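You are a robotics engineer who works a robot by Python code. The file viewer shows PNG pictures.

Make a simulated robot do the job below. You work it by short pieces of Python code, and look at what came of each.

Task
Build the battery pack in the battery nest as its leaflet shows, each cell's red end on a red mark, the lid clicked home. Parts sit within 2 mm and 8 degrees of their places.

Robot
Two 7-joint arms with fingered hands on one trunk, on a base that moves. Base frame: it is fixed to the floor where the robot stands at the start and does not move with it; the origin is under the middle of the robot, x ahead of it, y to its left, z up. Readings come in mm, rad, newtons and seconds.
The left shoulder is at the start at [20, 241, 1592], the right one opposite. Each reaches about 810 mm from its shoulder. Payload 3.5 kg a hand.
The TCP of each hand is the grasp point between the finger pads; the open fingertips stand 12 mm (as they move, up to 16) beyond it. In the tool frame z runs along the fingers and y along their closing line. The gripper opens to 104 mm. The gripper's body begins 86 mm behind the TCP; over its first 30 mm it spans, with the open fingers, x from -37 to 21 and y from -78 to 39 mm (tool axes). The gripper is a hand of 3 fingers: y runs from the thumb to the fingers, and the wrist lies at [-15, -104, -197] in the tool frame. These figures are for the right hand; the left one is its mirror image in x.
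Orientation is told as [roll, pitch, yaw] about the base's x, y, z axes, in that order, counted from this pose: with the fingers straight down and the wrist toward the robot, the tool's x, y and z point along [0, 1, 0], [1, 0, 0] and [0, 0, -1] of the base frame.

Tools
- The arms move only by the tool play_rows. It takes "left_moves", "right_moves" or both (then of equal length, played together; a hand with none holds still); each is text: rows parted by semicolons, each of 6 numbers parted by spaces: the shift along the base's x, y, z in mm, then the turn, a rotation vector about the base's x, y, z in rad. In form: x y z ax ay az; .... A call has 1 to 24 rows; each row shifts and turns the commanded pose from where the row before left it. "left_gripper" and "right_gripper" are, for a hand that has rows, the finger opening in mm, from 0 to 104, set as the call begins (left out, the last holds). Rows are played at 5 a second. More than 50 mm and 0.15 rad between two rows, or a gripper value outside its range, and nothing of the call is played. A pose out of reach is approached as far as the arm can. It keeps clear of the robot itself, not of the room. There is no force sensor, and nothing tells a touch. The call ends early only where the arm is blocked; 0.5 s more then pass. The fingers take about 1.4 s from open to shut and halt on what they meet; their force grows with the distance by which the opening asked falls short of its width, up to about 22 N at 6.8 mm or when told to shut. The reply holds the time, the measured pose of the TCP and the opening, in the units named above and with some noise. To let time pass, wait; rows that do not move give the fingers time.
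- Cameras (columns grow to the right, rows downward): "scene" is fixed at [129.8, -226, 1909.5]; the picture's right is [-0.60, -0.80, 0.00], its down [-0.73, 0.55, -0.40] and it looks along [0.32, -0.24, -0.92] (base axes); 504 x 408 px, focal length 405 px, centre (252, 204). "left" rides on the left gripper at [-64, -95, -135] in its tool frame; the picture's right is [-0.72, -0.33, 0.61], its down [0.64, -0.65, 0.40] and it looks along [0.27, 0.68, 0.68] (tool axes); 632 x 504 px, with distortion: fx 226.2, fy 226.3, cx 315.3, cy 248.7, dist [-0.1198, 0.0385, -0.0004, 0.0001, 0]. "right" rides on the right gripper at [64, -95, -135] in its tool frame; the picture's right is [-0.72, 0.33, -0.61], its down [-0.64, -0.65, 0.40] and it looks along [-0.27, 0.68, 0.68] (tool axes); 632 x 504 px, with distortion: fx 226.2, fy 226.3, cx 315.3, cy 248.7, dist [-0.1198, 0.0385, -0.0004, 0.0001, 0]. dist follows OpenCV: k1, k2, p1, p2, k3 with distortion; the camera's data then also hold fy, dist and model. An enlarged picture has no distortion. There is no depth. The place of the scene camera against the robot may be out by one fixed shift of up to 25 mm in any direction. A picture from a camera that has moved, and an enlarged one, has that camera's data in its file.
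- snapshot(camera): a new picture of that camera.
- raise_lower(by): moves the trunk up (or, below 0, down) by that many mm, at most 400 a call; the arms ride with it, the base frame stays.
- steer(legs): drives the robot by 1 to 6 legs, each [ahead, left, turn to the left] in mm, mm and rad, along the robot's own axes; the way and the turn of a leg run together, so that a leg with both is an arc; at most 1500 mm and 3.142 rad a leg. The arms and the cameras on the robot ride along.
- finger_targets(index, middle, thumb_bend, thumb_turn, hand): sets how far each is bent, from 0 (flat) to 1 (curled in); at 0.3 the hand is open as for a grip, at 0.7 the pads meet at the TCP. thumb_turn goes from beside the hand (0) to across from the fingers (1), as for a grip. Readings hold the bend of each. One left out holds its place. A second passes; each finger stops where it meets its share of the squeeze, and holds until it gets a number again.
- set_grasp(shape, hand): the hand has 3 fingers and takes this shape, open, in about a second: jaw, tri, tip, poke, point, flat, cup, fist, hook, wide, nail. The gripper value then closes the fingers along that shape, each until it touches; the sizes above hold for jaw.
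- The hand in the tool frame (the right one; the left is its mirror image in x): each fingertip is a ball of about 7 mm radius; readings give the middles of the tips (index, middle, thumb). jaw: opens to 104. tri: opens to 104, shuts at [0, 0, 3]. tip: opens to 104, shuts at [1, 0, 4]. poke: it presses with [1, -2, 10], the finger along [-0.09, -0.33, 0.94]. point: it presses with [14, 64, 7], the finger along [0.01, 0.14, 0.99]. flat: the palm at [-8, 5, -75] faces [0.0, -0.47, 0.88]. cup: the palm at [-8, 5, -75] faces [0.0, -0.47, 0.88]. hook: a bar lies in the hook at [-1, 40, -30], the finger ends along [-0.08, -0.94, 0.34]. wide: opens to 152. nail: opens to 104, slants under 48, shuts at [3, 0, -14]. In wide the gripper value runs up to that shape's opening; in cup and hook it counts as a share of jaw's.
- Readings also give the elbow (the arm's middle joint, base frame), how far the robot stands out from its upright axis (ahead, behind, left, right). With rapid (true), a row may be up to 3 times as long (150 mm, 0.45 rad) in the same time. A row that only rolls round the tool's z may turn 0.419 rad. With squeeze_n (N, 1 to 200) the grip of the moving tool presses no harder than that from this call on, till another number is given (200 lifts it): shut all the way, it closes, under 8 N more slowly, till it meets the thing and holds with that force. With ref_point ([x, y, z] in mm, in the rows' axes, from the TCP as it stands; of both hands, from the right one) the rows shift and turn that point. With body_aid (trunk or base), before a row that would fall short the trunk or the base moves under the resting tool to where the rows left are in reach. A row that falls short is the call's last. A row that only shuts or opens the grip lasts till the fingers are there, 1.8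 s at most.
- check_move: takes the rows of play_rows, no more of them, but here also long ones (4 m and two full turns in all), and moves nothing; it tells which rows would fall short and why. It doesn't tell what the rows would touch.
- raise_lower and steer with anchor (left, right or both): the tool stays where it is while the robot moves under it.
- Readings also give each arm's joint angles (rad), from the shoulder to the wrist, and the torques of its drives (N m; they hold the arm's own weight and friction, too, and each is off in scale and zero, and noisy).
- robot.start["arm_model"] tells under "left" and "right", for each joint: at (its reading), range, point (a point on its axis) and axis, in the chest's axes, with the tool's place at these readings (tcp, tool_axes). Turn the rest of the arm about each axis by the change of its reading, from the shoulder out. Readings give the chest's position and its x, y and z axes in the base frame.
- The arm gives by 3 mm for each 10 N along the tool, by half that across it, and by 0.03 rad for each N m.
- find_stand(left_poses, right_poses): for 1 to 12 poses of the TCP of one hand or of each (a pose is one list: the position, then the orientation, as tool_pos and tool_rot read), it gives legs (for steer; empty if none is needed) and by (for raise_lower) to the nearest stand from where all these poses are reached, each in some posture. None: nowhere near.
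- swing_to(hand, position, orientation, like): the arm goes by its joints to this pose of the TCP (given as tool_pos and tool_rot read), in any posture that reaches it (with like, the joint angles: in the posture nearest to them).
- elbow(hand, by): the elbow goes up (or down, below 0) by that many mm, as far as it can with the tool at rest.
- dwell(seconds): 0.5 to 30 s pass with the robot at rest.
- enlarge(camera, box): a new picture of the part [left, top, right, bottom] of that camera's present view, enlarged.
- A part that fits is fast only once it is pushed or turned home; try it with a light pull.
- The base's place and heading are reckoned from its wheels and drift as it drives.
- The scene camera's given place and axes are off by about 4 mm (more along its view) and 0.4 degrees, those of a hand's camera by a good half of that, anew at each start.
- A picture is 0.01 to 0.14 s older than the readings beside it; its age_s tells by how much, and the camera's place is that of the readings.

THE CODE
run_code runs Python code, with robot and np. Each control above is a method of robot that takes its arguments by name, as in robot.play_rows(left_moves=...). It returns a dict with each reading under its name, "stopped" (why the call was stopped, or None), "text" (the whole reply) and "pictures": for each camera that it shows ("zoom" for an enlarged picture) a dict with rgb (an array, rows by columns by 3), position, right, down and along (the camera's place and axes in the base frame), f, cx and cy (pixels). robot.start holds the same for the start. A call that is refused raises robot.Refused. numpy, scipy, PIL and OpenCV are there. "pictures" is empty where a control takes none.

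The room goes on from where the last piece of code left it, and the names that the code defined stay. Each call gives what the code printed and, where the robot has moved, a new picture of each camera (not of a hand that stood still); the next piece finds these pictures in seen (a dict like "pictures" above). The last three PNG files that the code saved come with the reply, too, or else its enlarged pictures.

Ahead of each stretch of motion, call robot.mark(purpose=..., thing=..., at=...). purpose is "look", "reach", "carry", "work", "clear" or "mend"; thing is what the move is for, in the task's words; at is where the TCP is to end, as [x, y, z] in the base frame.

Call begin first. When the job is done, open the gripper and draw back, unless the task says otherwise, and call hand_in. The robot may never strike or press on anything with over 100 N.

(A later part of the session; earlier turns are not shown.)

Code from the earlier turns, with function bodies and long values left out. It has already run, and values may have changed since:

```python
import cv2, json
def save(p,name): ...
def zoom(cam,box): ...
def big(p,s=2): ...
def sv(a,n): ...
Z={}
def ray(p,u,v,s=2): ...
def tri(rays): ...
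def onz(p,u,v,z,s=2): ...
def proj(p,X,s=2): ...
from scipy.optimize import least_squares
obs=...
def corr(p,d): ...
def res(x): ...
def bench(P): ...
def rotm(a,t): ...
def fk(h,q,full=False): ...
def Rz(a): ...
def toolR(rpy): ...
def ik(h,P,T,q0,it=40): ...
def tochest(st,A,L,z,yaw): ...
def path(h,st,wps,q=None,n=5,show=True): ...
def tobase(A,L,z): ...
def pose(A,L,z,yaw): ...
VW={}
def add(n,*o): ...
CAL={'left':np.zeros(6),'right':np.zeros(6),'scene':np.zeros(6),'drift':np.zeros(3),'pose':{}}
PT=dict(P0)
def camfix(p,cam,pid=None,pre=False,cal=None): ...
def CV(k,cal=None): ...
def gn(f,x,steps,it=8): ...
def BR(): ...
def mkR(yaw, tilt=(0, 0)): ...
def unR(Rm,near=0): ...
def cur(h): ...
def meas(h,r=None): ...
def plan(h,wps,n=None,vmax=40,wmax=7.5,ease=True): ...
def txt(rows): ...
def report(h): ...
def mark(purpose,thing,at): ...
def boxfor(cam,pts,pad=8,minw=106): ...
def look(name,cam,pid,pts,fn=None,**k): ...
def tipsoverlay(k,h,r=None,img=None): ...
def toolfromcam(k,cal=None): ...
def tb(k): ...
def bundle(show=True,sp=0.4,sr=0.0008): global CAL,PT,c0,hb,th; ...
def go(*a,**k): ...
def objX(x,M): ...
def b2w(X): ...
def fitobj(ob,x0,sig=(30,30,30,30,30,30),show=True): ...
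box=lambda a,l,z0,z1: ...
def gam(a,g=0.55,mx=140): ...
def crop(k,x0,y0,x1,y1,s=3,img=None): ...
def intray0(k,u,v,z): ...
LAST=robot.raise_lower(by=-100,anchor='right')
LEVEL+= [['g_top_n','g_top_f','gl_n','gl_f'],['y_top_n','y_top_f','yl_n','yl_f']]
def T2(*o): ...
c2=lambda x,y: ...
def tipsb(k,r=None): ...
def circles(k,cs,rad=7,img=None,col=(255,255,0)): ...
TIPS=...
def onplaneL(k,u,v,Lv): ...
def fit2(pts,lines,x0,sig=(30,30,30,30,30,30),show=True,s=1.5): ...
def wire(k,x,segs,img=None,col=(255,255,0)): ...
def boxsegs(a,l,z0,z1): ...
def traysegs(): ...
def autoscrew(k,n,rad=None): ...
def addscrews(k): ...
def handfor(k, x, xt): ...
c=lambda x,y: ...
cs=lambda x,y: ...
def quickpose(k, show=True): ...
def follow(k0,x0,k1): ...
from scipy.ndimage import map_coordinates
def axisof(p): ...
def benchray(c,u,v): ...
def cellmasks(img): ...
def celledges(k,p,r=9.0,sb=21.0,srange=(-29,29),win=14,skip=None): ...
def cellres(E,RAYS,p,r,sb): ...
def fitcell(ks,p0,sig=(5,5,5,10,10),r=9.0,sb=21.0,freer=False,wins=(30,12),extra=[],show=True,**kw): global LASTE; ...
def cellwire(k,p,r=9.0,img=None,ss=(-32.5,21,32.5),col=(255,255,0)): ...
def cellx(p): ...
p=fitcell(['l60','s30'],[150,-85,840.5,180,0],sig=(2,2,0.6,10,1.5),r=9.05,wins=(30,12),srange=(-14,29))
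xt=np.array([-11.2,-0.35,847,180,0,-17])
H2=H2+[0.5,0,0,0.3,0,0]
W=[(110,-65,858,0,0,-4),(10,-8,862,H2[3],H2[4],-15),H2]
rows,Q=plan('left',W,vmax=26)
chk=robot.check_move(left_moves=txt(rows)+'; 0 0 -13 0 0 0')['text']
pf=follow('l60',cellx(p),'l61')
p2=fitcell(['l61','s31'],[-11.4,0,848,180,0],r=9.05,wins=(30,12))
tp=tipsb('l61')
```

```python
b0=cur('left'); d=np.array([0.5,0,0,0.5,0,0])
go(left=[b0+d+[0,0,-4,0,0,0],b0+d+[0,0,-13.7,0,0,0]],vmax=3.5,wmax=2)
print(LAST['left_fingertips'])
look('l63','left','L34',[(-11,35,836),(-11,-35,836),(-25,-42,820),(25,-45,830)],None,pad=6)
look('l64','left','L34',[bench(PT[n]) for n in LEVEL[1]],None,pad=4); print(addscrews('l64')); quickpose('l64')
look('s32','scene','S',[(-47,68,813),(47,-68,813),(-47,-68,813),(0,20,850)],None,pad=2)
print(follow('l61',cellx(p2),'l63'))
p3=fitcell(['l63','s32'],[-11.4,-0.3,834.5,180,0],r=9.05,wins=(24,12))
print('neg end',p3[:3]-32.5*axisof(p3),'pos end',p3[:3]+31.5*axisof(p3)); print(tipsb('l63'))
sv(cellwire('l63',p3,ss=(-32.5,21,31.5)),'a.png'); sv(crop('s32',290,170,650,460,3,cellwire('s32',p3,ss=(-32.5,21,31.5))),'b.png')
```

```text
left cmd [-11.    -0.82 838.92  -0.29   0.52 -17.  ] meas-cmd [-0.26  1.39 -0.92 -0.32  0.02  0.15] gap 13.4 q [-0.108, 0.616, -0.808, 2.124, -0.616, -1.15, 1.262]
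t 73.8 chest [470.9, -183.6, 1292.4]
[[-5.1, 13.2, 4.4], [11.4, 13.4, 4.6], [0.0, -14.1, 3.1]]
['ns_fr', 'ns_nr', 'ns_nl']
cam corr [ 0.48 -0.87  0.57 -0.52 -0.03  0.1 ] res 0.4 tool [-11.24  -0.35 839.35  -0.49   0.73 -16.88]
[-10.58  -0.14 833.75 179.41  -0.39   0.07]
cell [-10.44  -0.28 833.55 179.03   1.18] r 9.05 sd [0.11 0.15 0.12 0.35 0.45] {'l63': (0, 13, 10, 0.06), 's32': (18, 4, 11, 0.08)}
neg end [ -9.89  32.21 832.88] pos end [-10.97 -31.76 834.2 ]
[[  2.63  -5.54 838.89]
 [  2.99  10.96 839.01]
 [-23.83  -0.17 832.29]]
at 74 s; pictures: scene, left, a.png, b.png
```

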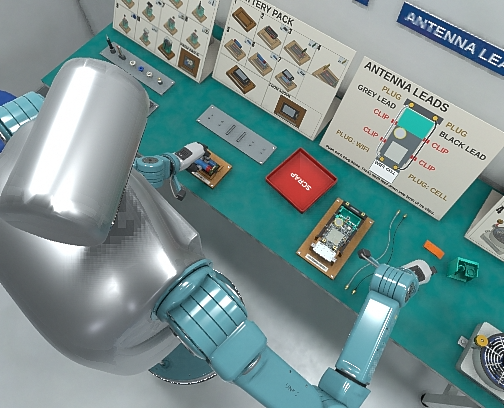

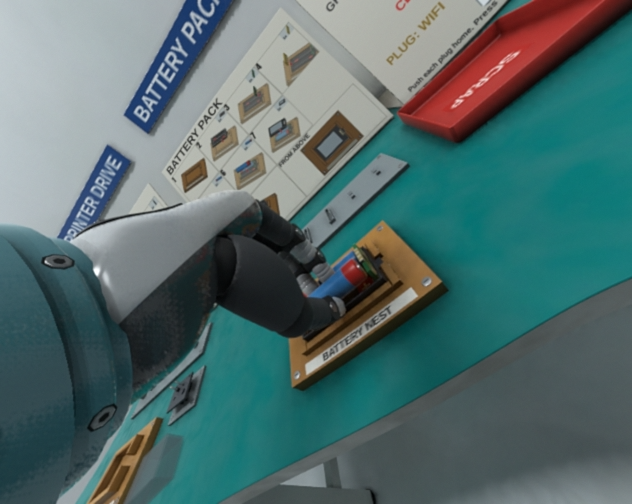

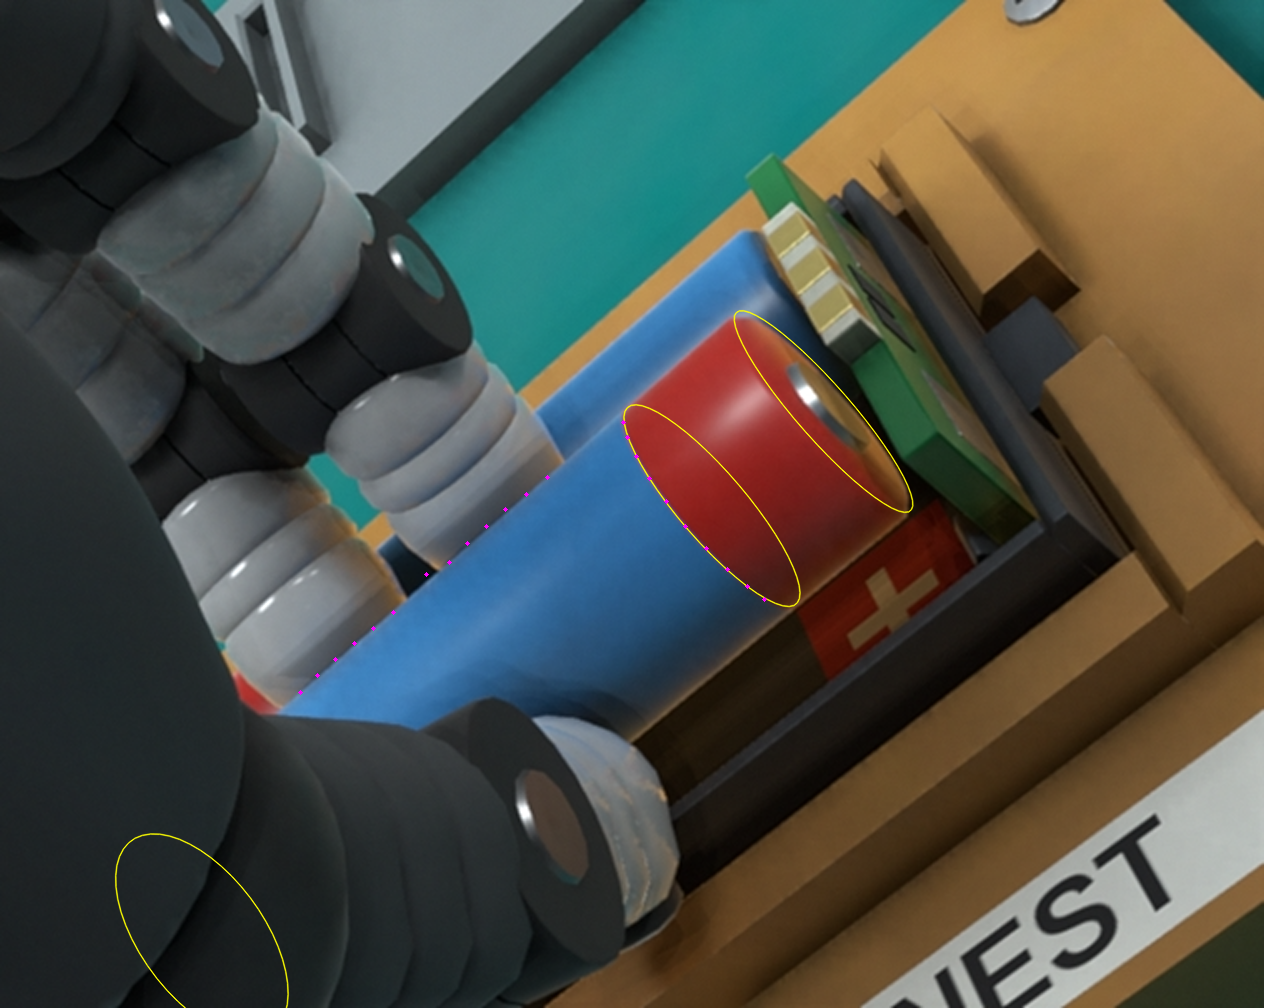

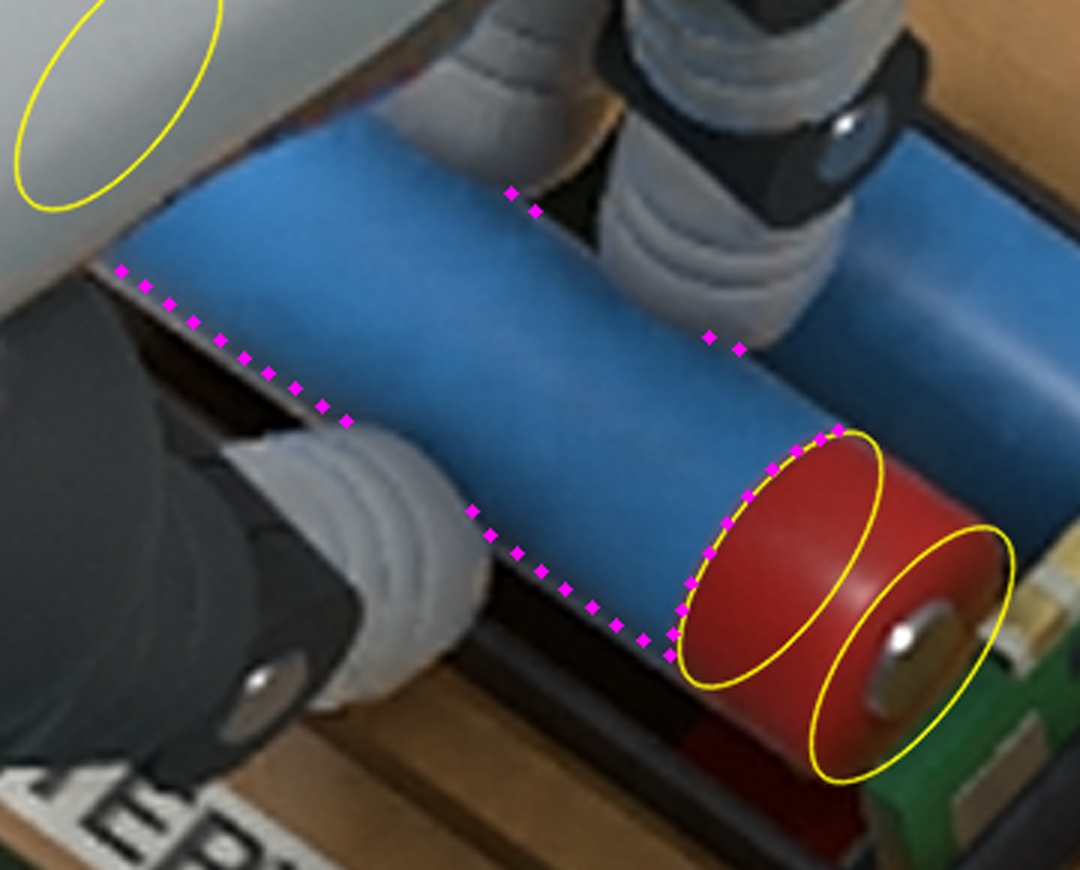

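```python
mark('clear','second cell',(-22,6,868))
go(left=[cur('left')],lg=24)
go(left=[cur('left')+[-3,0,14,0,0,0],(-18,22,872,-3,0,-12)],vmax=12)
look('l65','left','L35',[bench(PT[n]) for n in LEVEL[1]],'a.png',pad=4); print(addscrews('l65')); quickpose('l65')
look('s33','scene','S',[(-47,68,813),(47,-68,813),(-47,-68,813),(47,68,813)],'b.png',pad=2)
look('r6','right','R4',[bench(PT[n]) for n in['lid1','lid2','lid3','lid4']]+[(130,-790,850),(20,-570,802)],'c.png',pad=10)
for n in['lid1','lid2','lid3','lid4','lidb1']: print(n,bench(PT[n]))
```

```text
left cmd [-11.    -0.82 838.92  -0.29   0.52 -17.  ] meas-cmd [-0.23  1.49 -0.62 -0.32  0.02  0.15] gap 22.1 q [-0.108, 0.616, -0.808, 2.126, -0.616, -1.15, 1.26]
t 75.0 chest [470.9, -183.5, 1292.4]
left cmd [-18.  22. 872.  -3.  -0. -12.] meas-cmd [-1.27 -1.2   0.3  -0.3  -0.19 -0.16] gap 22.2 q [-0.108, 0.752, -0.738, 2.299, -0.382, -1.208, 1.161]
t 76.4 chest [470.8, -183.5, 1292.4]
['ns_fr', 'ns_nr', 'ns_nl']
cam corr [ 1.03 -0.61 -0.18 -0.12 -0.31  0.26] res 0.4 tool [-18.56  21.67 873.23  -3.3   -0.3  -12.31]
lid1 [  52.33 -613.25  812.87]
lid2 [  96.15 -681.47  812.9 ]
lid3 [  58.56 -705.5   812.87]
lid4 [  14.81 -637.08  812.88]
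lidb1 [  52.08 -613.04  802.02]
at 76 s; pictures: scene, left, a.png, b.png, c.png
```

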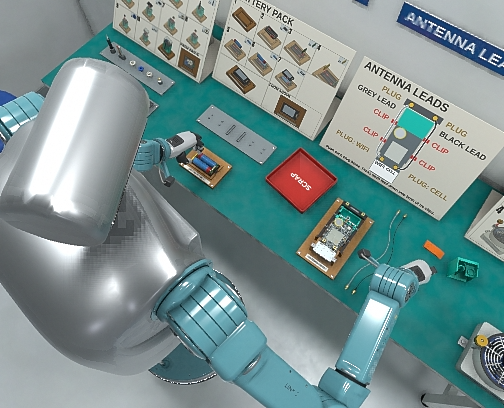

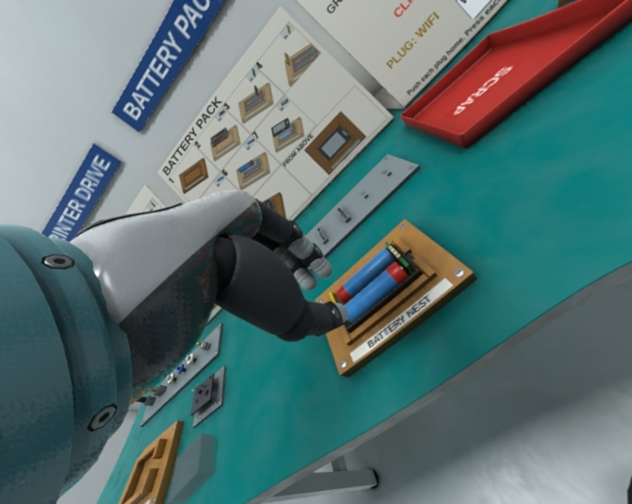

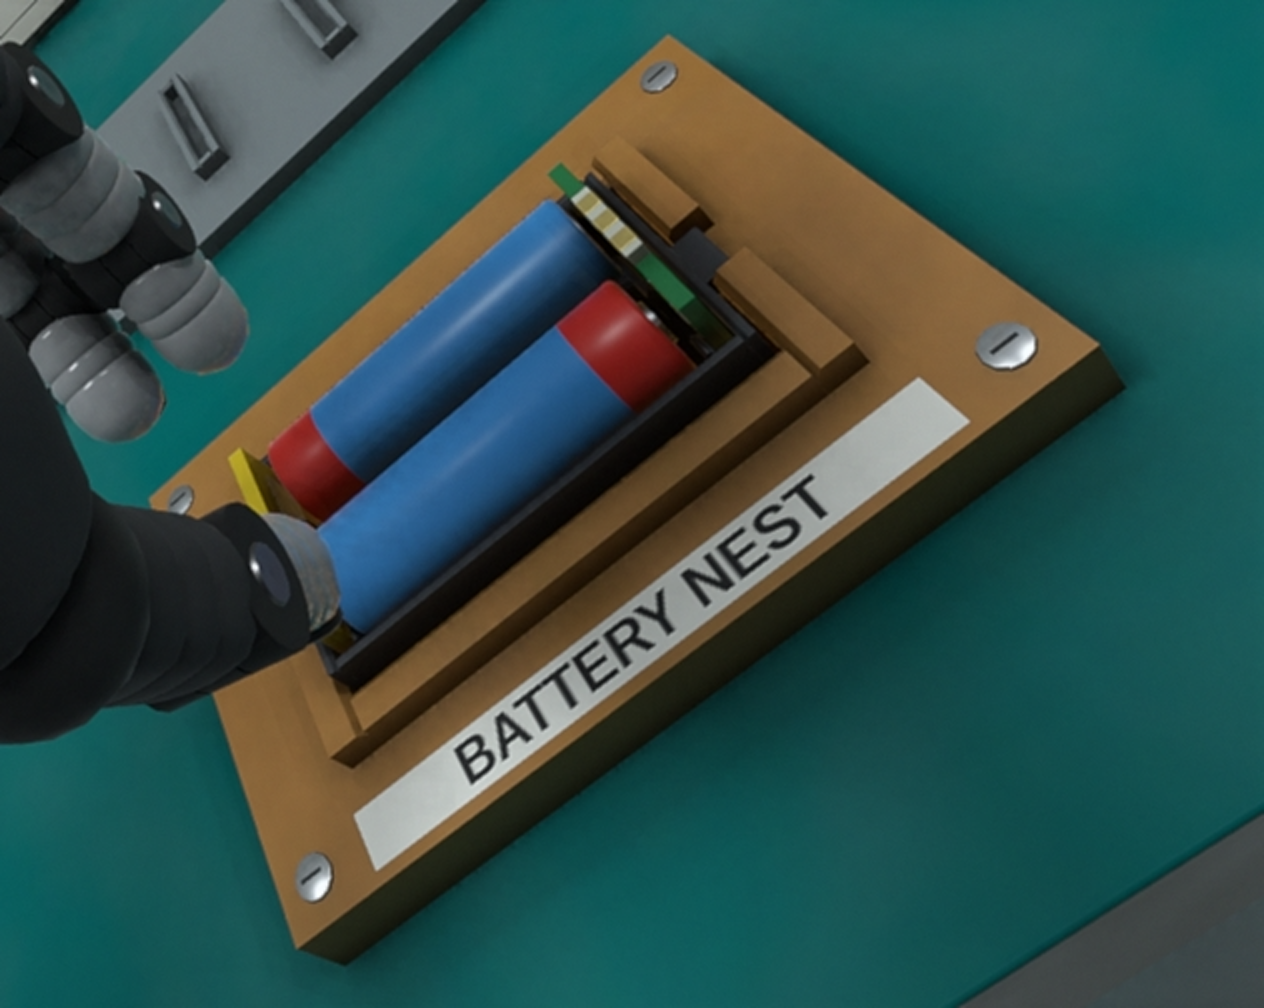

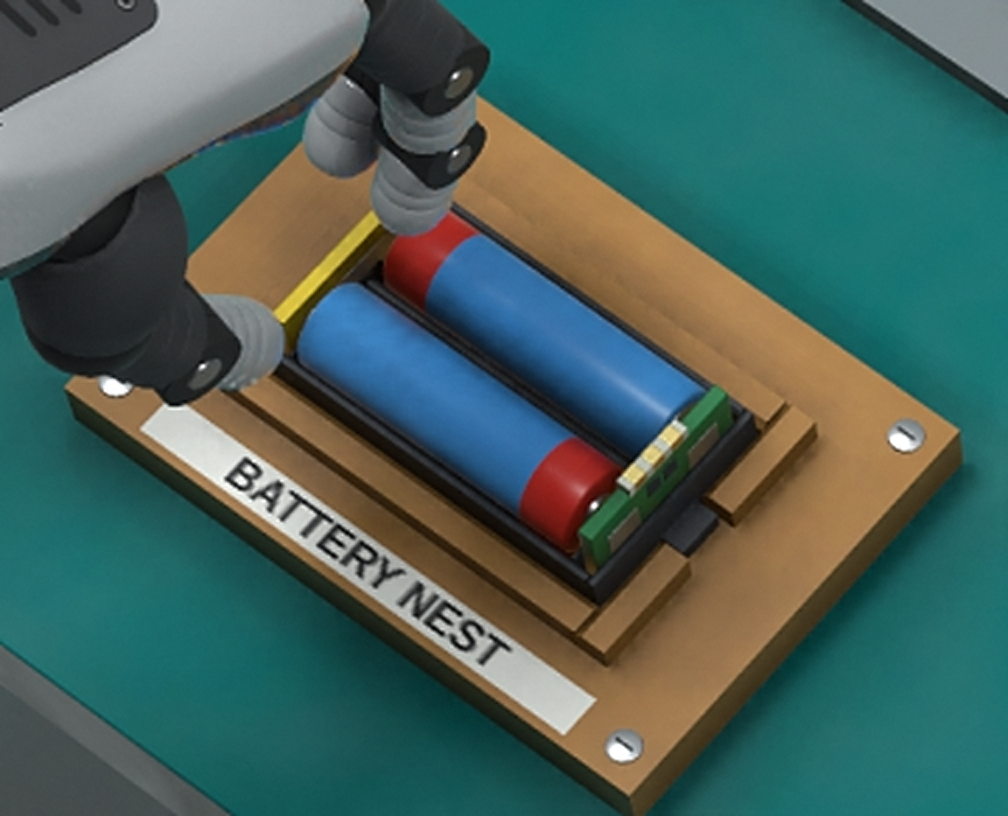

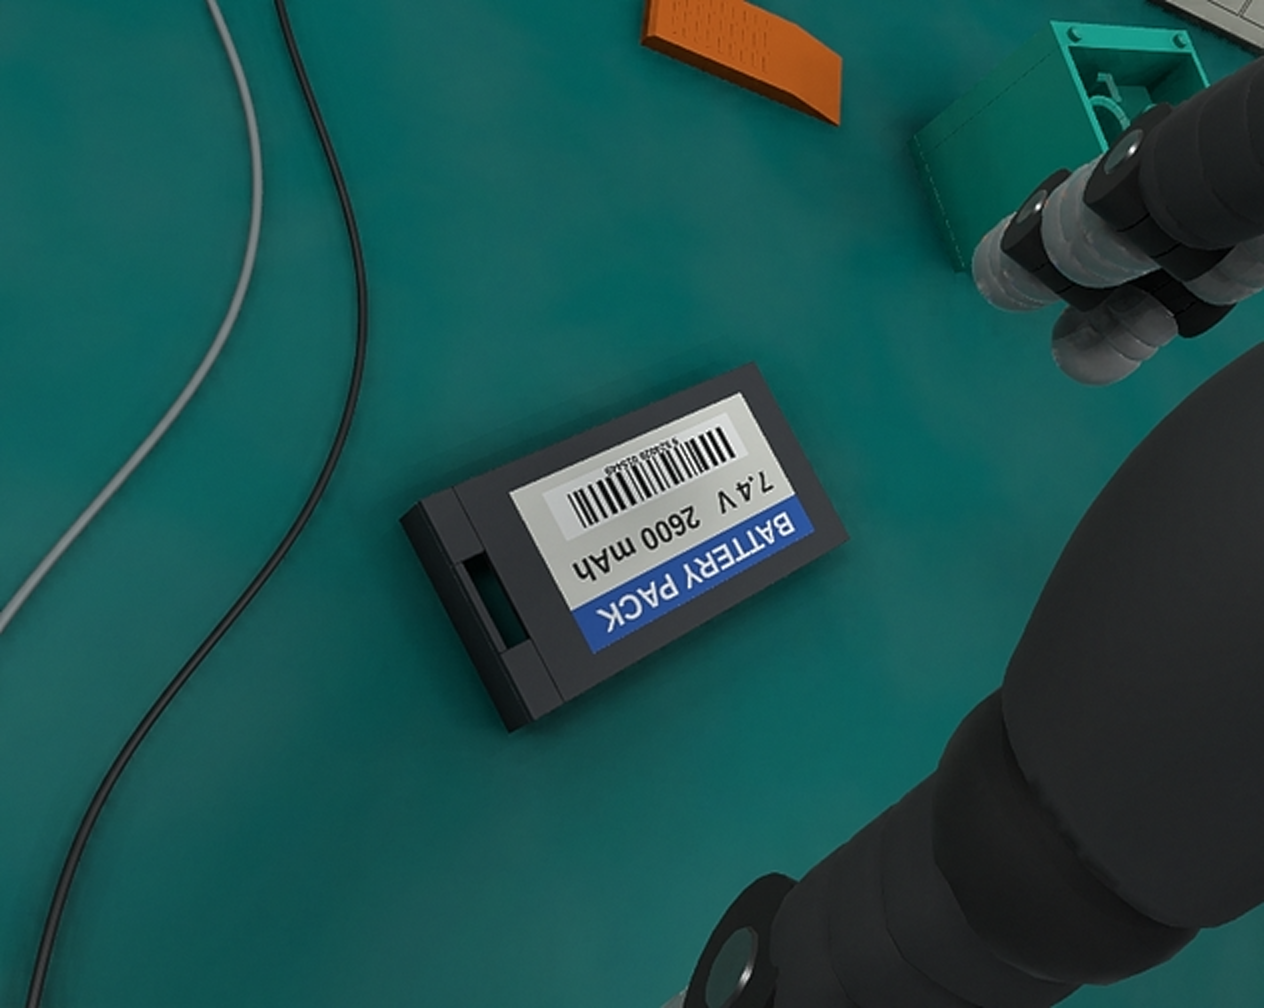

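```python
import inspect
try:
    print(fitcell(['l65','s33'],[-11.4,-0.3,824.7,180,0],r=9.05,wins=(20,10)))
except Exception as e:
    print('err',e)
print(cur('left'),meas('left'),cur('right'),meas('right'))
print(TIPS)
print({k:np.round(v,1) for k,v in PT.items() if k.startswith('l')})
```

```text
cell [-10.81   0.81 826.09 180.82  -1.74] r 9.05 sd [0.09 0.1  0.16 0.3  0.48] {'l65': (27, 0, 11, 0.08), 's33': (24, 27, 9, 0.09)}
[-10.81   0.81 826.09 180.82  -1.74]
[-18.  22. 872.  -3.  -0. -12.] [-19.27  20.8  872.3   -3.3   -0.19 -12.16] [   6.28 -636.35  928.2   -29.77    0.11    0.07] [   5.95 -635.73  929.7   -29.77    0.11    0.07]
[('l9', [-6.2, 40.3, 3.8], 'l9', 555, 110, 5), ('l9', [11.4, 40.9, 4.2], 'l9', 441, 209, 5), ('l9', [-6.2, 40.3, 3.8], 's4', 704, 357, 3), ('l9', [11.4, 40.9, 4.2], 's4', 661, 298, 3), ('l9', [-0.5, -40.1, 3.4], 's4', 332, 521, 4), ('l23', [-5.8, 14.7, 3.9], 'l23', 395, 135, 5), ('l23', [11.5, 16.0, 3.6], 'l23', 270, 237, 5), ('l23', [-0.6, -16.7, 3.1], 's10', 542, 428, 3), ('l23', [-5.8, 14.7, 3.9], 's10', 653, 533, 4)]
{'lab1': array([ 129.2, -720.3,  813.3]), 'lab2': array([  91.9, -764.9,  813.3]), 'lab3': array([  65.9, -743. ,  813.3]), 'lab4': array([ 103. , -698.5,  813.3]), 'lid1': array([ 143.1, -711.8,  812.9]), 'lid2': array([  91.2, -774.1,  812.9]), 'lid3': array([  57. , -745.4,  812.9]), 'lid4': array([ 109.2, -683.2,  812.9]), 'lidb1': array([ 143.3, -711.5,  802. ]), 'lidb4': array([ 109.2, -683. ,  802. ])}
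at 76 s; pictures: none, as the robot has not moved
```

```python
print(fitcell(['l65','s33'],[10.4,-0.4,825.2,0,0],r=9.05,wins=(20,10)))
sv(big(Z['l65']),'a.png'); sv(big(Z['s33']),'b.png'); sv(big(Z['r6']),'c.png')
print([o for n in obs for o in obs[n] if o[0]=='l65'])
```

```text
cell [ 11.35  -0.38 824.54  -0.3   -1.19] r 9.05 sd [0.24 0.23 0.64 0.65 1.64] {'l65': (0, 0, 9, 0.04), 's33': (27, 26, 11, 0.08)}
[ 11.35  -0.38 824.54  -0.3   -1.19]
[('l65', 658.9082449941108, 76.66395759717315), ('l65', 1006.4458314069965, 345.9501464016027), ('l65', 313.956529781724, 877.4489456159822)]
at 76 s; pictures: a.png, b.png, c.png
```

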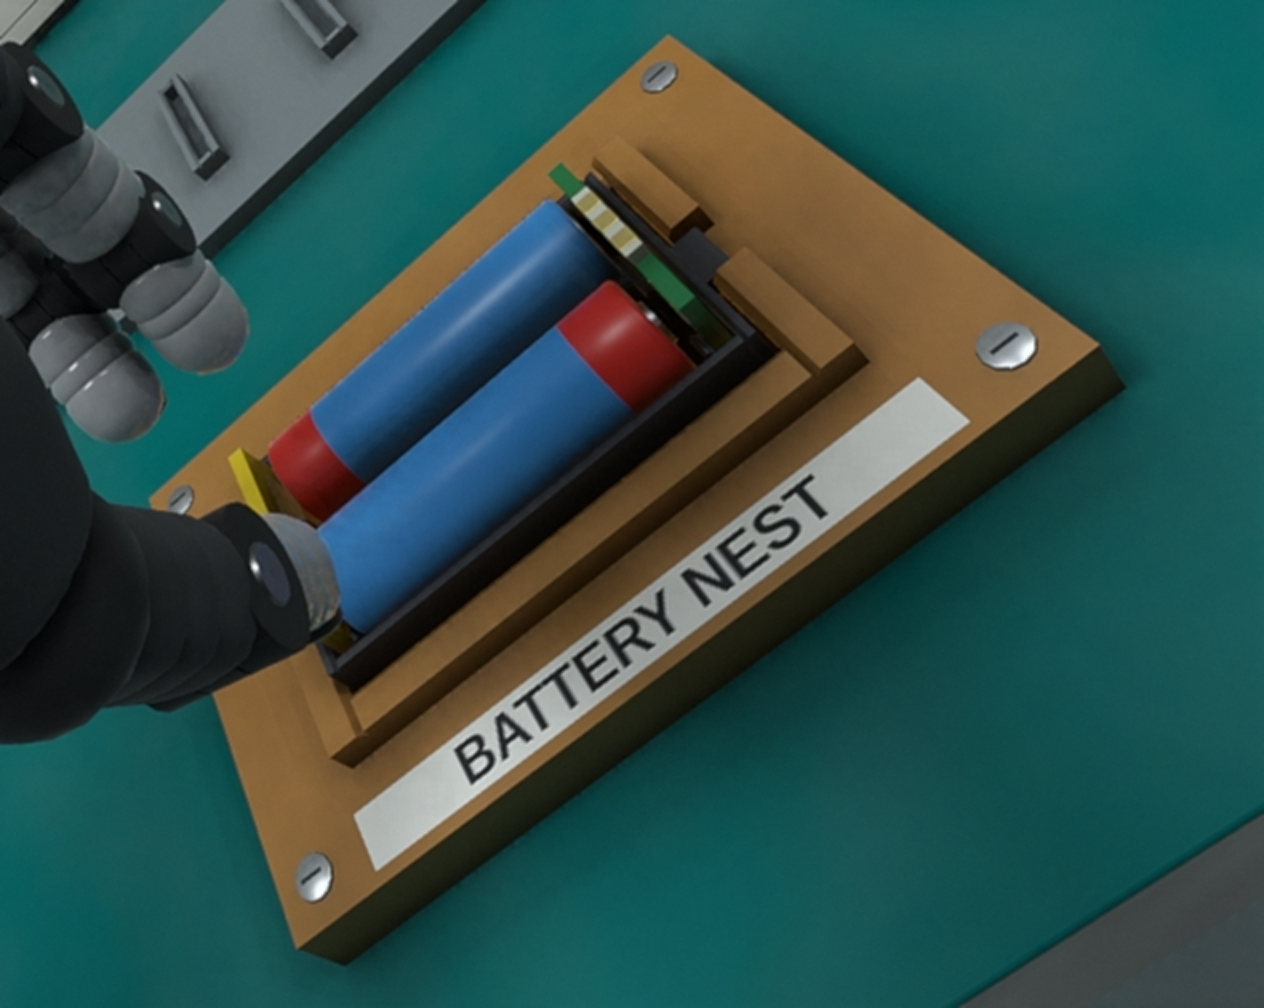

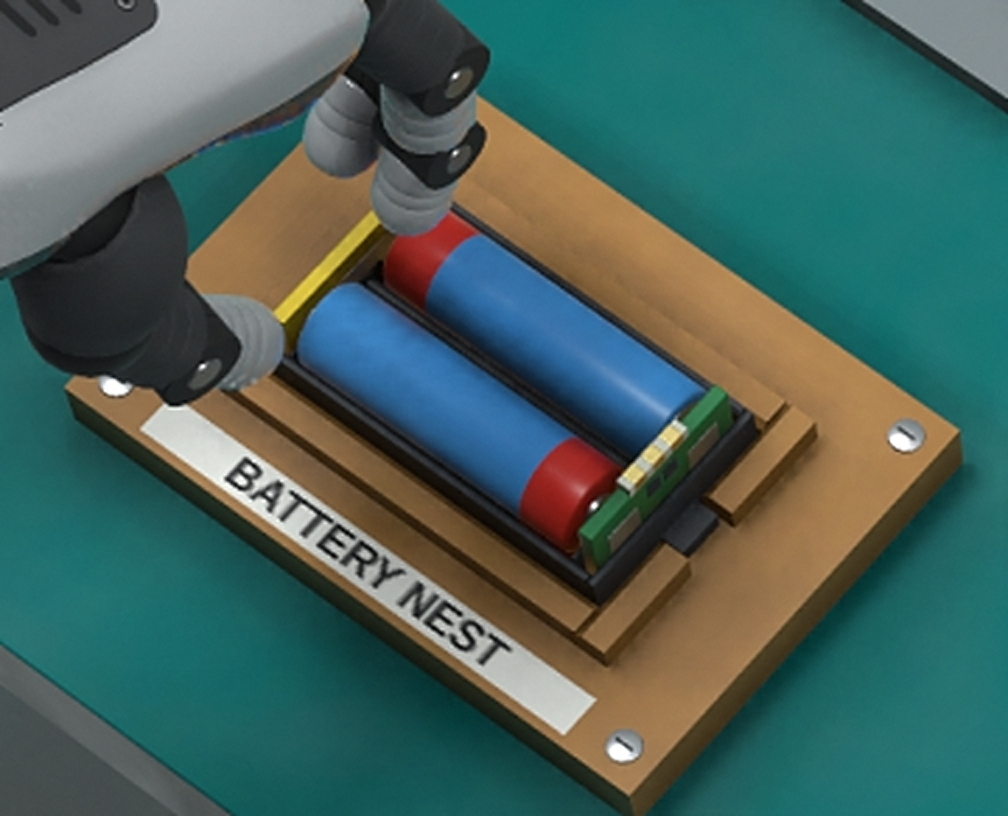

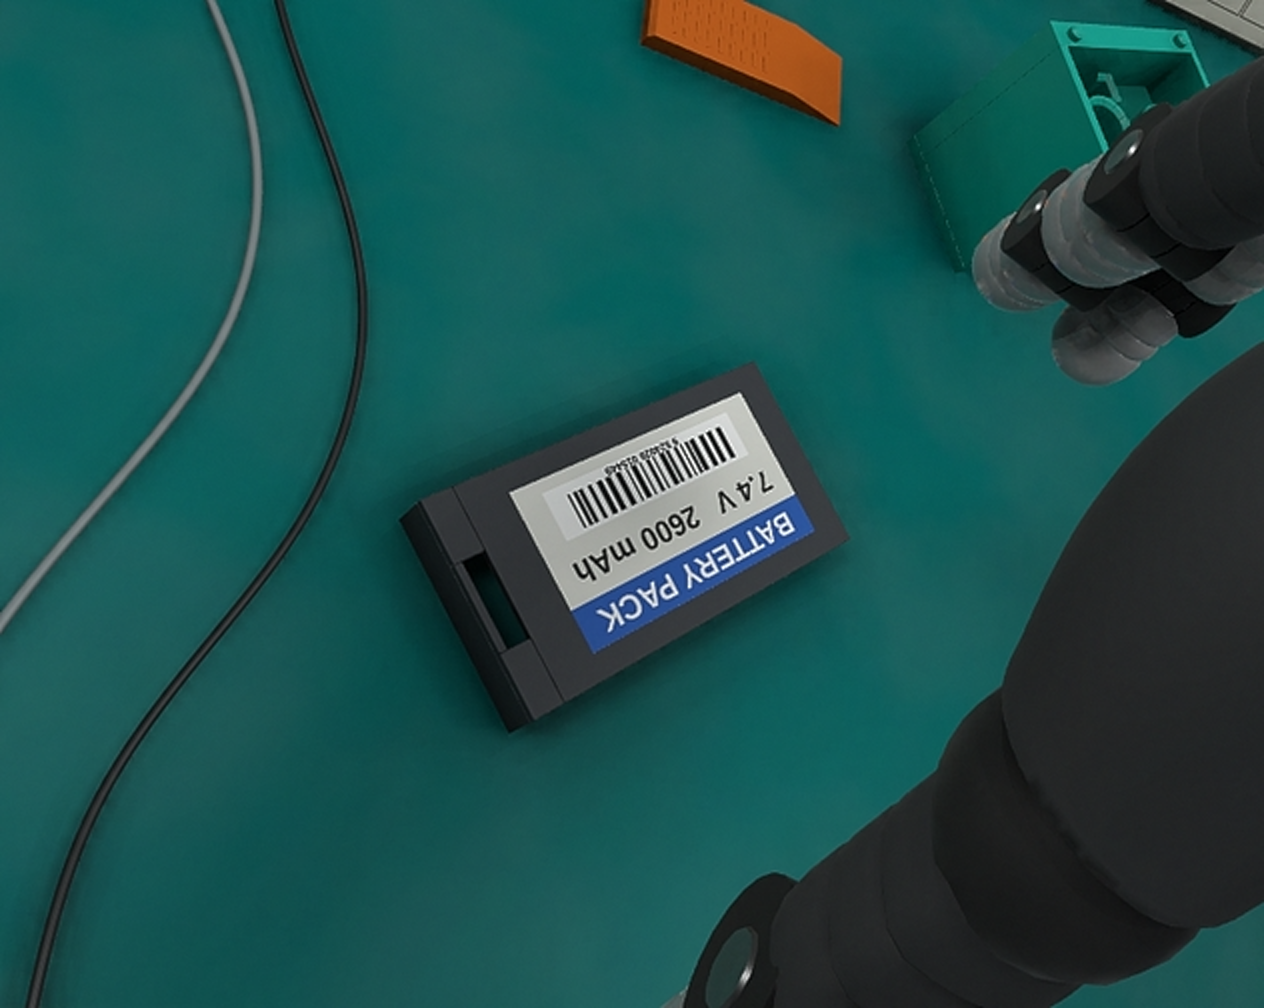

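```python
p2=fitcell(['l65','s33'],[-11.4,-0.3,824.7,180,0],r=9.05,wins=(20,10),freer=True)
p2=fitcell(['l65','s33'],[-11.4,-0.3,824.7,180,0],r=9.05,wins=(20,10))
for k,fn in(('l65','a.png'),('s33','b.png')):
    im=big(Z[k]).copy()
    for e in LASTE:
        if e[1]==k: cv2.circle(im,(int(e[2]),int(e[3])),2,(255,255,0),-1)
    sv(crop(k,200,130,850,750,2,im),fn)
```

```text
cell [-10.78   0.84 825.99 180.84  -1.77] r 9.02 sd [0.1  0.1  0.19 0.31 0.48] {'l65': (27, 0, 10, 0.08), 's33': (24, 27, 10, 0.09)}
cell [-10.81   0.81 826.09 180.82  -1.74] r 9.05 sd [0.09 0.1  0.16 0.3  0.48] {'l65': (27, 0, 11, 0.08), 's33': (24, 27, 9, 0.09)}
at 76 s; pictures: a.png, b.png
```

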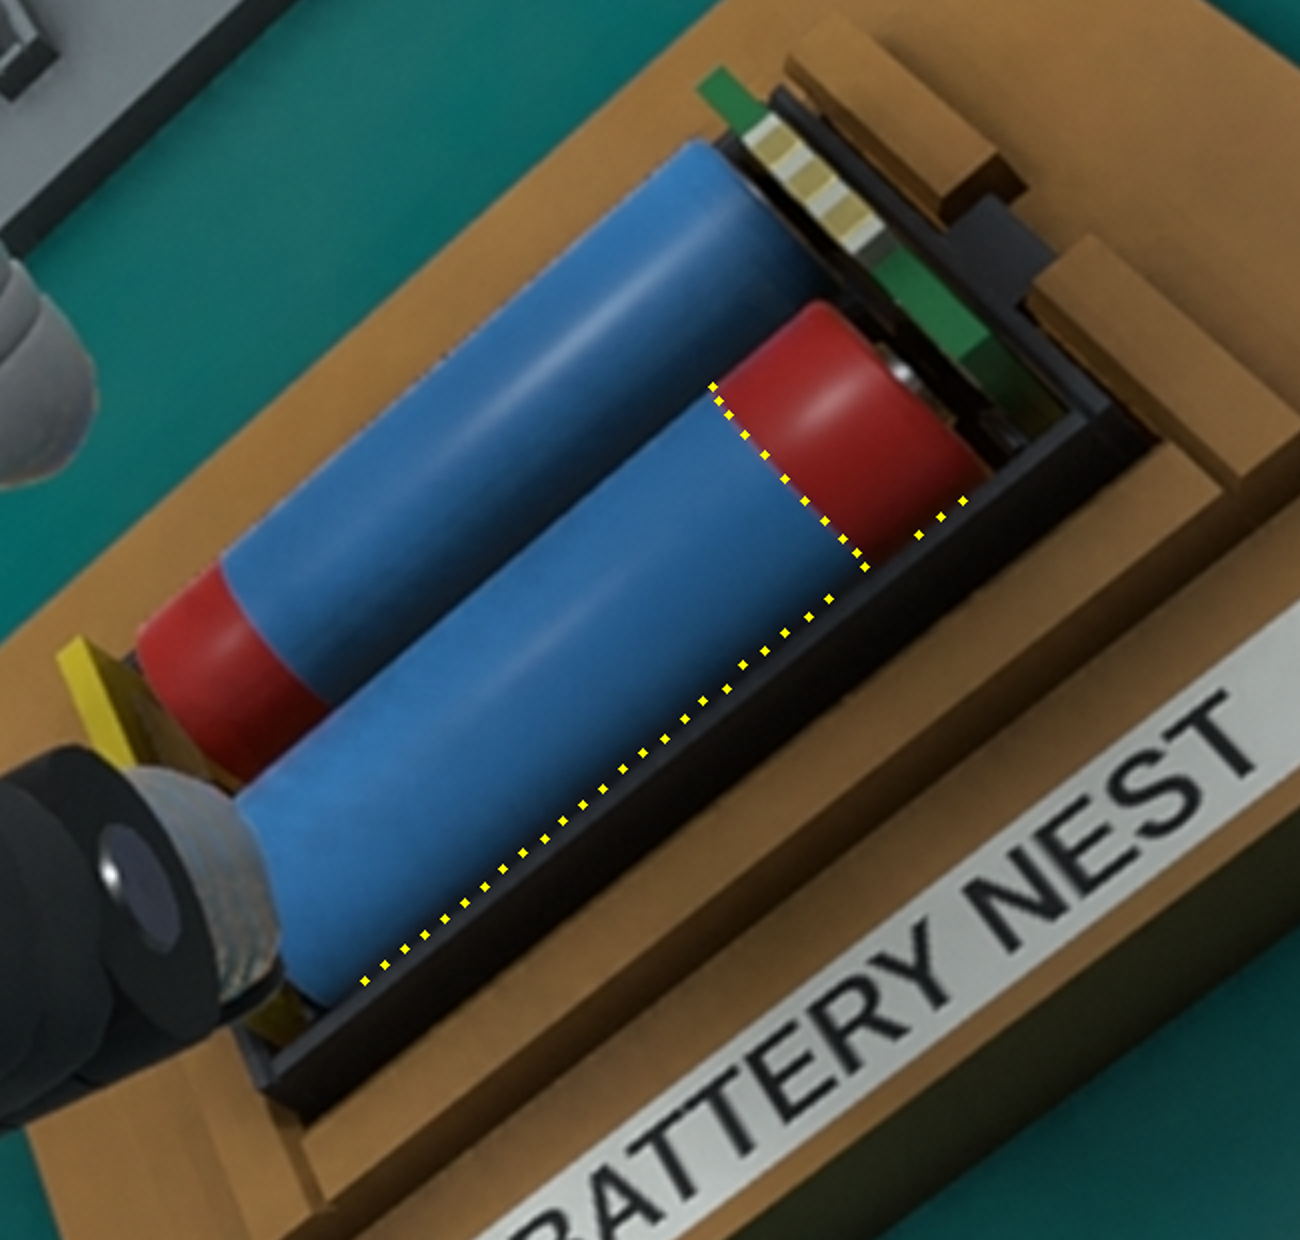

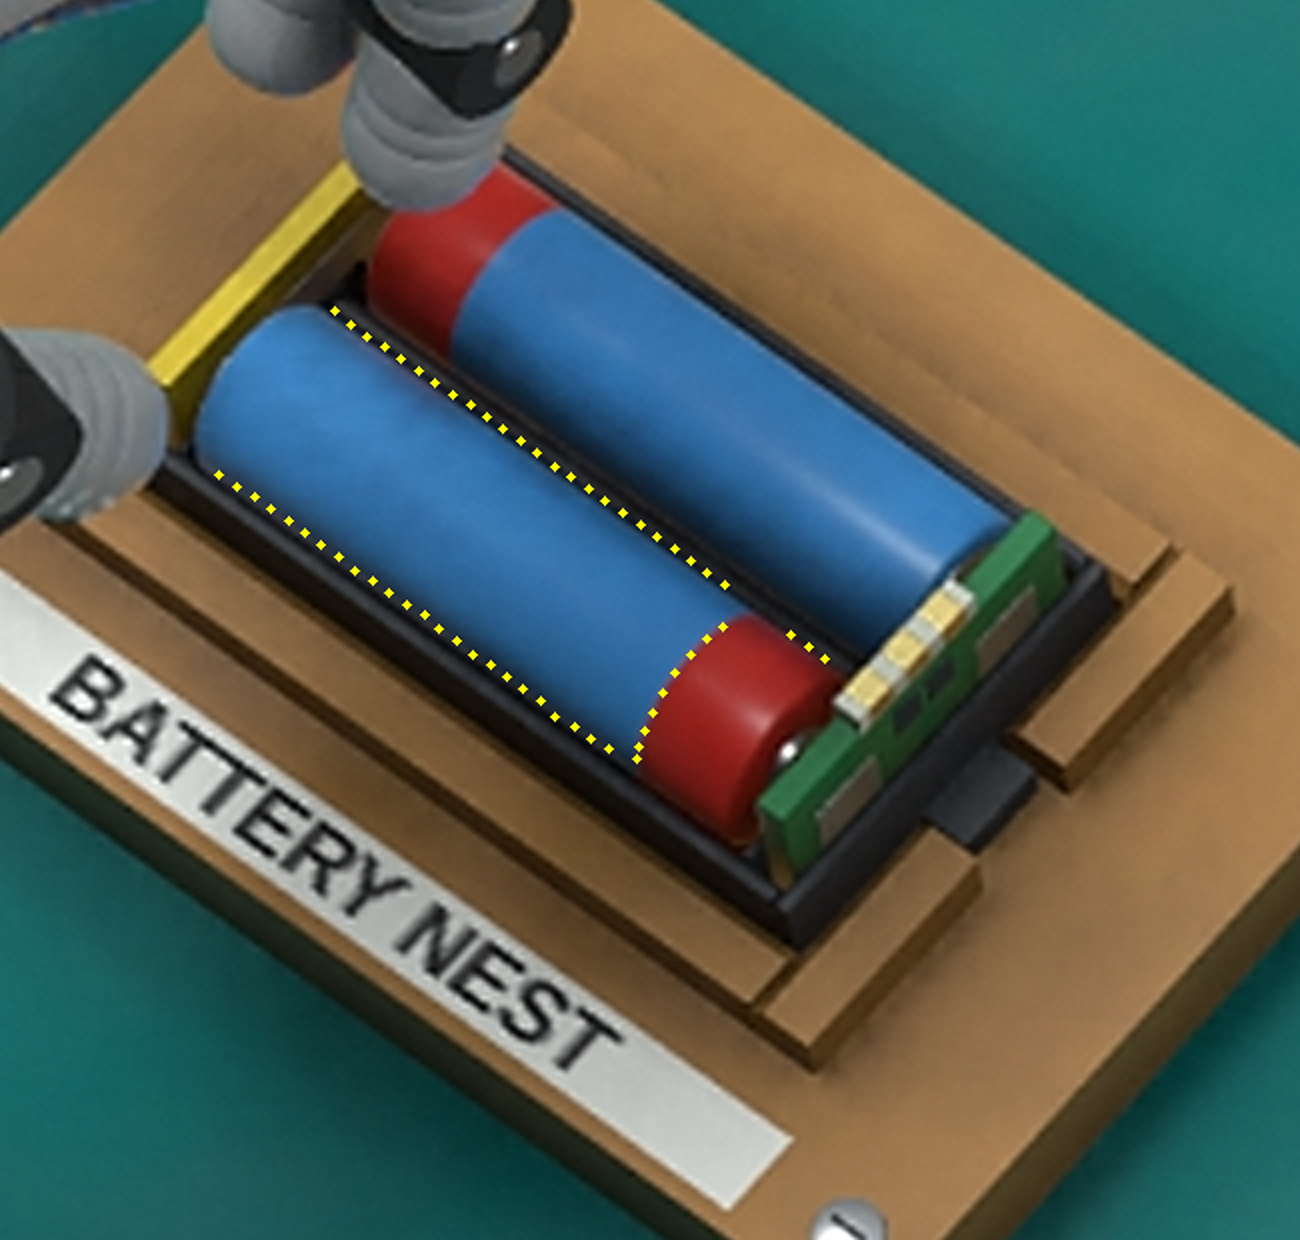

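```python
def gedge(k,a,b,n=15,win=6,ch=None):
    img=cv2.GaussianBlur(big(Z[k]).astype(float),(0,0),1.0); a=np.array(a,float); b=np.array(b,float); t=(b-a)/np.linalg.norm(b-a); nn=np.array([t[1],-t[0]]); out=[]
    for s in np.linspace(0,1,n):
        p=a+(b-a)*s; ts=np.arange(-win,win+.01,.25); G=0
        for off in(-2,-1,0,1,2):
            xy=p+off*t+ts[:,None]*nn-0.5
            G=G+np.array([map_coordinates(img[...,c],[xy[:,1],xy[:,0]],order=1) for c in range(3)])
        g=np.linalg.norm(np.gradient(G,axis=1),axis=0); g=np.maximum(g-0.5*g.max(),0); out.append(p+nn*(g@ts)/g.sum())
    return np.array(out)
def fitE(E,p0,r=9.05):
    C={k:CV(k) for k in {e[1] for e in E}}; RAYS=[benchray(C[e[1]],e[2],e[3]) for e in E]; wt=np.array([0.3 if VW[e[1]][0]=='scene' else 0.15 for e in E]); p0=np.array(p0,float)
    o=least_squares(lambda x:np.r_[cellres(E,RAYS,x,r,21.0)/wt,(x-p0)/np.array([5,5,5,10,10])],p0,loss='cauchy',f_scale=1.5); print(o.x,np.abs(o.fun[:len(E)]*wt).mean().round(2)); return o.x
p2=fitcell(['l65','s33'],[-11.4,-0.3,824.7,180,0],r=9.05,wins=(20,10),show=False)
E=[e for e in LASTE if not(e[1]=='l65' and e[0]=='sil')]+[('sil','l65',u,v,1,0) for u,v in gedge('l65',(372,479),(600,287))]
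fitE(E,[-11.4,-0.3,824.7,180,0])
p1=fitcell(['l65','s33'],[10.4,-0.4,825.2,0,0],r=9.05,wins=(20,10),show=False)
E=[e for e in LASTE if not(e[1]=='l65' and e[0]=='sil')]+[('sil','l65',u,v,1,0) for u,v in gedge('l65',(320,400),(540,205))]
fitE(E,[10.4,-0.4,825.2,0,0])
```

```text
[-10.14   0.62 823.92 179.62   0.64] 0.08
[ 11.61  -0.12 823.83   0.22   0.18] 0.09
at 76 s; pictures: none, as the robot has not moved
```

```python
for n,uv in dict(lab1=(509,492),lab2=(742,392),lab3=(815,531),lab4=(593,654),lid1=(420,500),lid2=(753,361),lid3=(850,539),lid4=(534,720),lidb1=(399,520),lidb4=(511,734)).items():
    if not any(o[0]=='r6' for o in obs[n]): add(n,('r6',)+uv)
bundle(show=False,sp=0.7,sr=0.001)
for n in PT:
    if n.startswith('l'): print(n,bench(PT[n]).round(1),[o[0] for o in obs[n]])
print(CAL['right'],CAL['pose']['R4'],CAL['drift'],CAL['left'])
print(tb('r6'),tipsb('r6'),LAST['right_fingertips'])
print(LAST['text'])
```

```text
lab1 [  56.3 -629.1  813.3] ['r2', 'l3', 's3', 'r5', 'r6']
lab2 [  87.6 -678.1  813.3] ['r2', 'l3', 's3', 'r4', 'r5', 'r6']
lab3 [  58.9 -696.4  813.2] ['r2', 'l3', 's3', 'r4', 'r5', 'r6']
lab4 [  27.6 -647.6  813.3] ['r2', 'l3', 's3', 'r5', 'r6']
lid1 [  52.3 -613.3  812.8] ['r2', 'l3', 's3', 'r5', 'r6']
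lid2 [  96.1 -681.5  812.8] ['r2', 'l3', 's3', 'r4', 'r5', 'r6']
lid3 [  58.6 -705.5  812.8] ['r2', 'l3', 's3', 'r4', 'r5', 'r6']
lid4 [  14.8 -637.1  812.8] ['r2', 'l3', 's3', 'r5', 'r6']
lidb1 [  52.1 -613.1  801.9] ['r2', 'l3', 's3', 'r5', 'r6']
lidb4 [  14.7 -637.1  801.9] ['r2', 'l3', 's3', 'r5', 'r6']
[ 3.15 -0.45 -0.39  0.    0.   -0.  ] [ 0.56 -0.35 -0.41 -0.   -0.    0.  ] [-3.03 -1.36  0.05] [-0.97  1.77  3.48  0.   -0.    0.  ]
[   5.86 -636.63  929.57  -29.92    0.03    0.08] [[  60.04 -660.77  926.08]
 [  52.07 -675.81  924.78]
 [ -45.01 -607.13  927.06]] [[6.1, 59.0, 3.4], [-10.9, 59.6, 4.7], [0.2, -58.8, 2.6]]
time: 76.4
left_tool_pos: [726.6, -453.5, 872.3]
left_tool_rot: [0.009, -0.212, -1.325]
left_finger_gap: 22.2
left_shape: jaw
left_bend: [0.61, 0.6, 0.62, 1.0]
left_fingertips: [[-5.9, 18.5, 3.8], [11.0, 20.2, 3.8], [-0.6, -19.8, 3.1]]
left_joint angles: [-0.108, 0.752, -0.738, 2.299, -0.382, -1.208, 1.161]
left_joint torques: [2.48, 4.63, 2.61, 5.44, -0.5, 0.24, 0.06]
left_elbow: [895.4, -106.9, 1057.1]
right_tool_pos: [107.8, -674.3, 929.7]
right_tool_rot: [0.001, 0.002, -1.786]
right_finger_gap: 103.5
right_shape: jaw
right_bend: [0.3, 0.3, 0.3, 0.97]
right_fingertips: [[6.1, 59.0, 3.4], [-10.9, 59.6, 4.7], [0.2, -58.8, 2.6]]
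right_joint angles: [0.033, 0.897, -0.028, 1.909, 0.497, -1.225, 0.719]
right_joint torques: [6.45, 8.02, 4.45, 2.95, -0.36, 0.46, -0.02]
right_elbow: [11.4, -305.9, 1099.7]
left joints allow a turn about the tool's z of: [5.411, -1.396]
trunk travel left (down, up): [-386.0, 368.0]
robot x, y, heading: [465.1, -159.2, -1.384]
stands out: [511.0, 240.0, 507.0, 549.0]
chest position: [470.8, -183.5, 1292.4]
chest axes: [[0.1793, -0.9814, -0.0686], [0.9837, 0.1797, 0.0], [0.0123, -0.0675, 0.9976]]
at 76 s; pictures: none, as the robot has not moved
```

```python
lc=np.mean([bench(PT['lid%d'%i]) for i in (1,2,3,4)],0); e=bench(PT['lid2'])-bench(PT['lid1'])+bench(PT['lid3'])-bench(PT['lid4']); ly=np.degrees(np.arctan2(e[1],e[0])); print(lc,ly)
go(left=[(-5,170,875,-15,0,0)],check=True)
go(right=[(lc[0],lc[1],880,ly+6,0,0),(lc[0],lc[1],834,ly,0,0)],check=True)
```

```text
[  55.45 -659.36  812.81] -57.353418580348496
5 rows every row is in reach
left fingertips at the last pose, as now bent (base frame): [[868.0, -441.0, 871.0], [885.0, -441.0, 871.0], [873.0, -402.0, 872.0]]
5 rows every row is in reach
right fingertips at the last pose, as now bent (base frame): [[67.0, -776.0, 832.0], [53.0, -766.0, 831.0], [137.0, -683.0, 833.0]]
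at 76 s; pictures: scene
```

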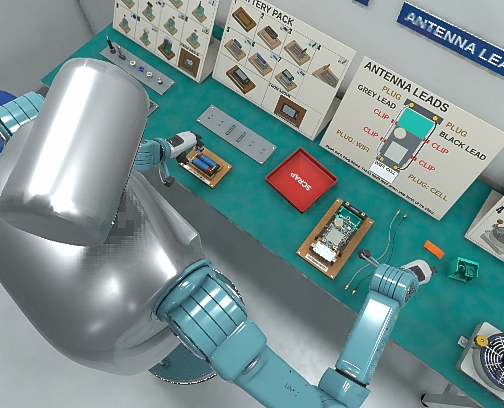

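```python
mark('clear','cell',(-5,170,875))
go(left=[(-5,170,875,-15,0,0)])
mark('reach','lid',(lc[0],lc[1],834))
go(right=[(lc[0]-6,lc[1]+3,882,ly+7,0,0),(lc[0],lc[1],834,ly,0,0)],rg=104)
lidp=[bench(PT['lid%d'%i]) for i in (1,2,3,4)]
tp=[(lc[0]+s*68*np.cos(np.radians(ly)),lc[1]+s*68*np.sin(np.radians(ly)),z) for s in(1,-1) for z in(802,845)]
look('r7','right','R5',lidp+tp,'a.png')
look('s34','scene','S',lidp+tp,'b.png')
nestp=[(a,l,z) for a in(-47,47) for l in(-68,68) for z in(802,835)]
look('l66','left','L36',nestp,'c.png')
```

```text
left cmd [ -5. 170. 875. -15.   0.   0.] meas-cmd [-0.71 -0.33  0.1   0.01 -0.08  0.14] gap 22.2 q [-0.169, 1.428, -0.56, 2.182, 0.232, -0.632, 1.162]
t 77.8 chest [469.9, -182.5, 1292.0]
right cmd [  55.45 -659.36  834.    -57.35    0.      0.  ] meas-cmd [-1.83  0.85  2.    0.02 -0.29  0.02] gap 103.7 q [0.319, 0.576, -0.201, 1.436, 0.045, -1.248, 1.056]
t 79.3 chest [469.9, -182.4, 1292.0]
at 79 s; pictures: scene, right, left, a.png, b.png, c.png
```

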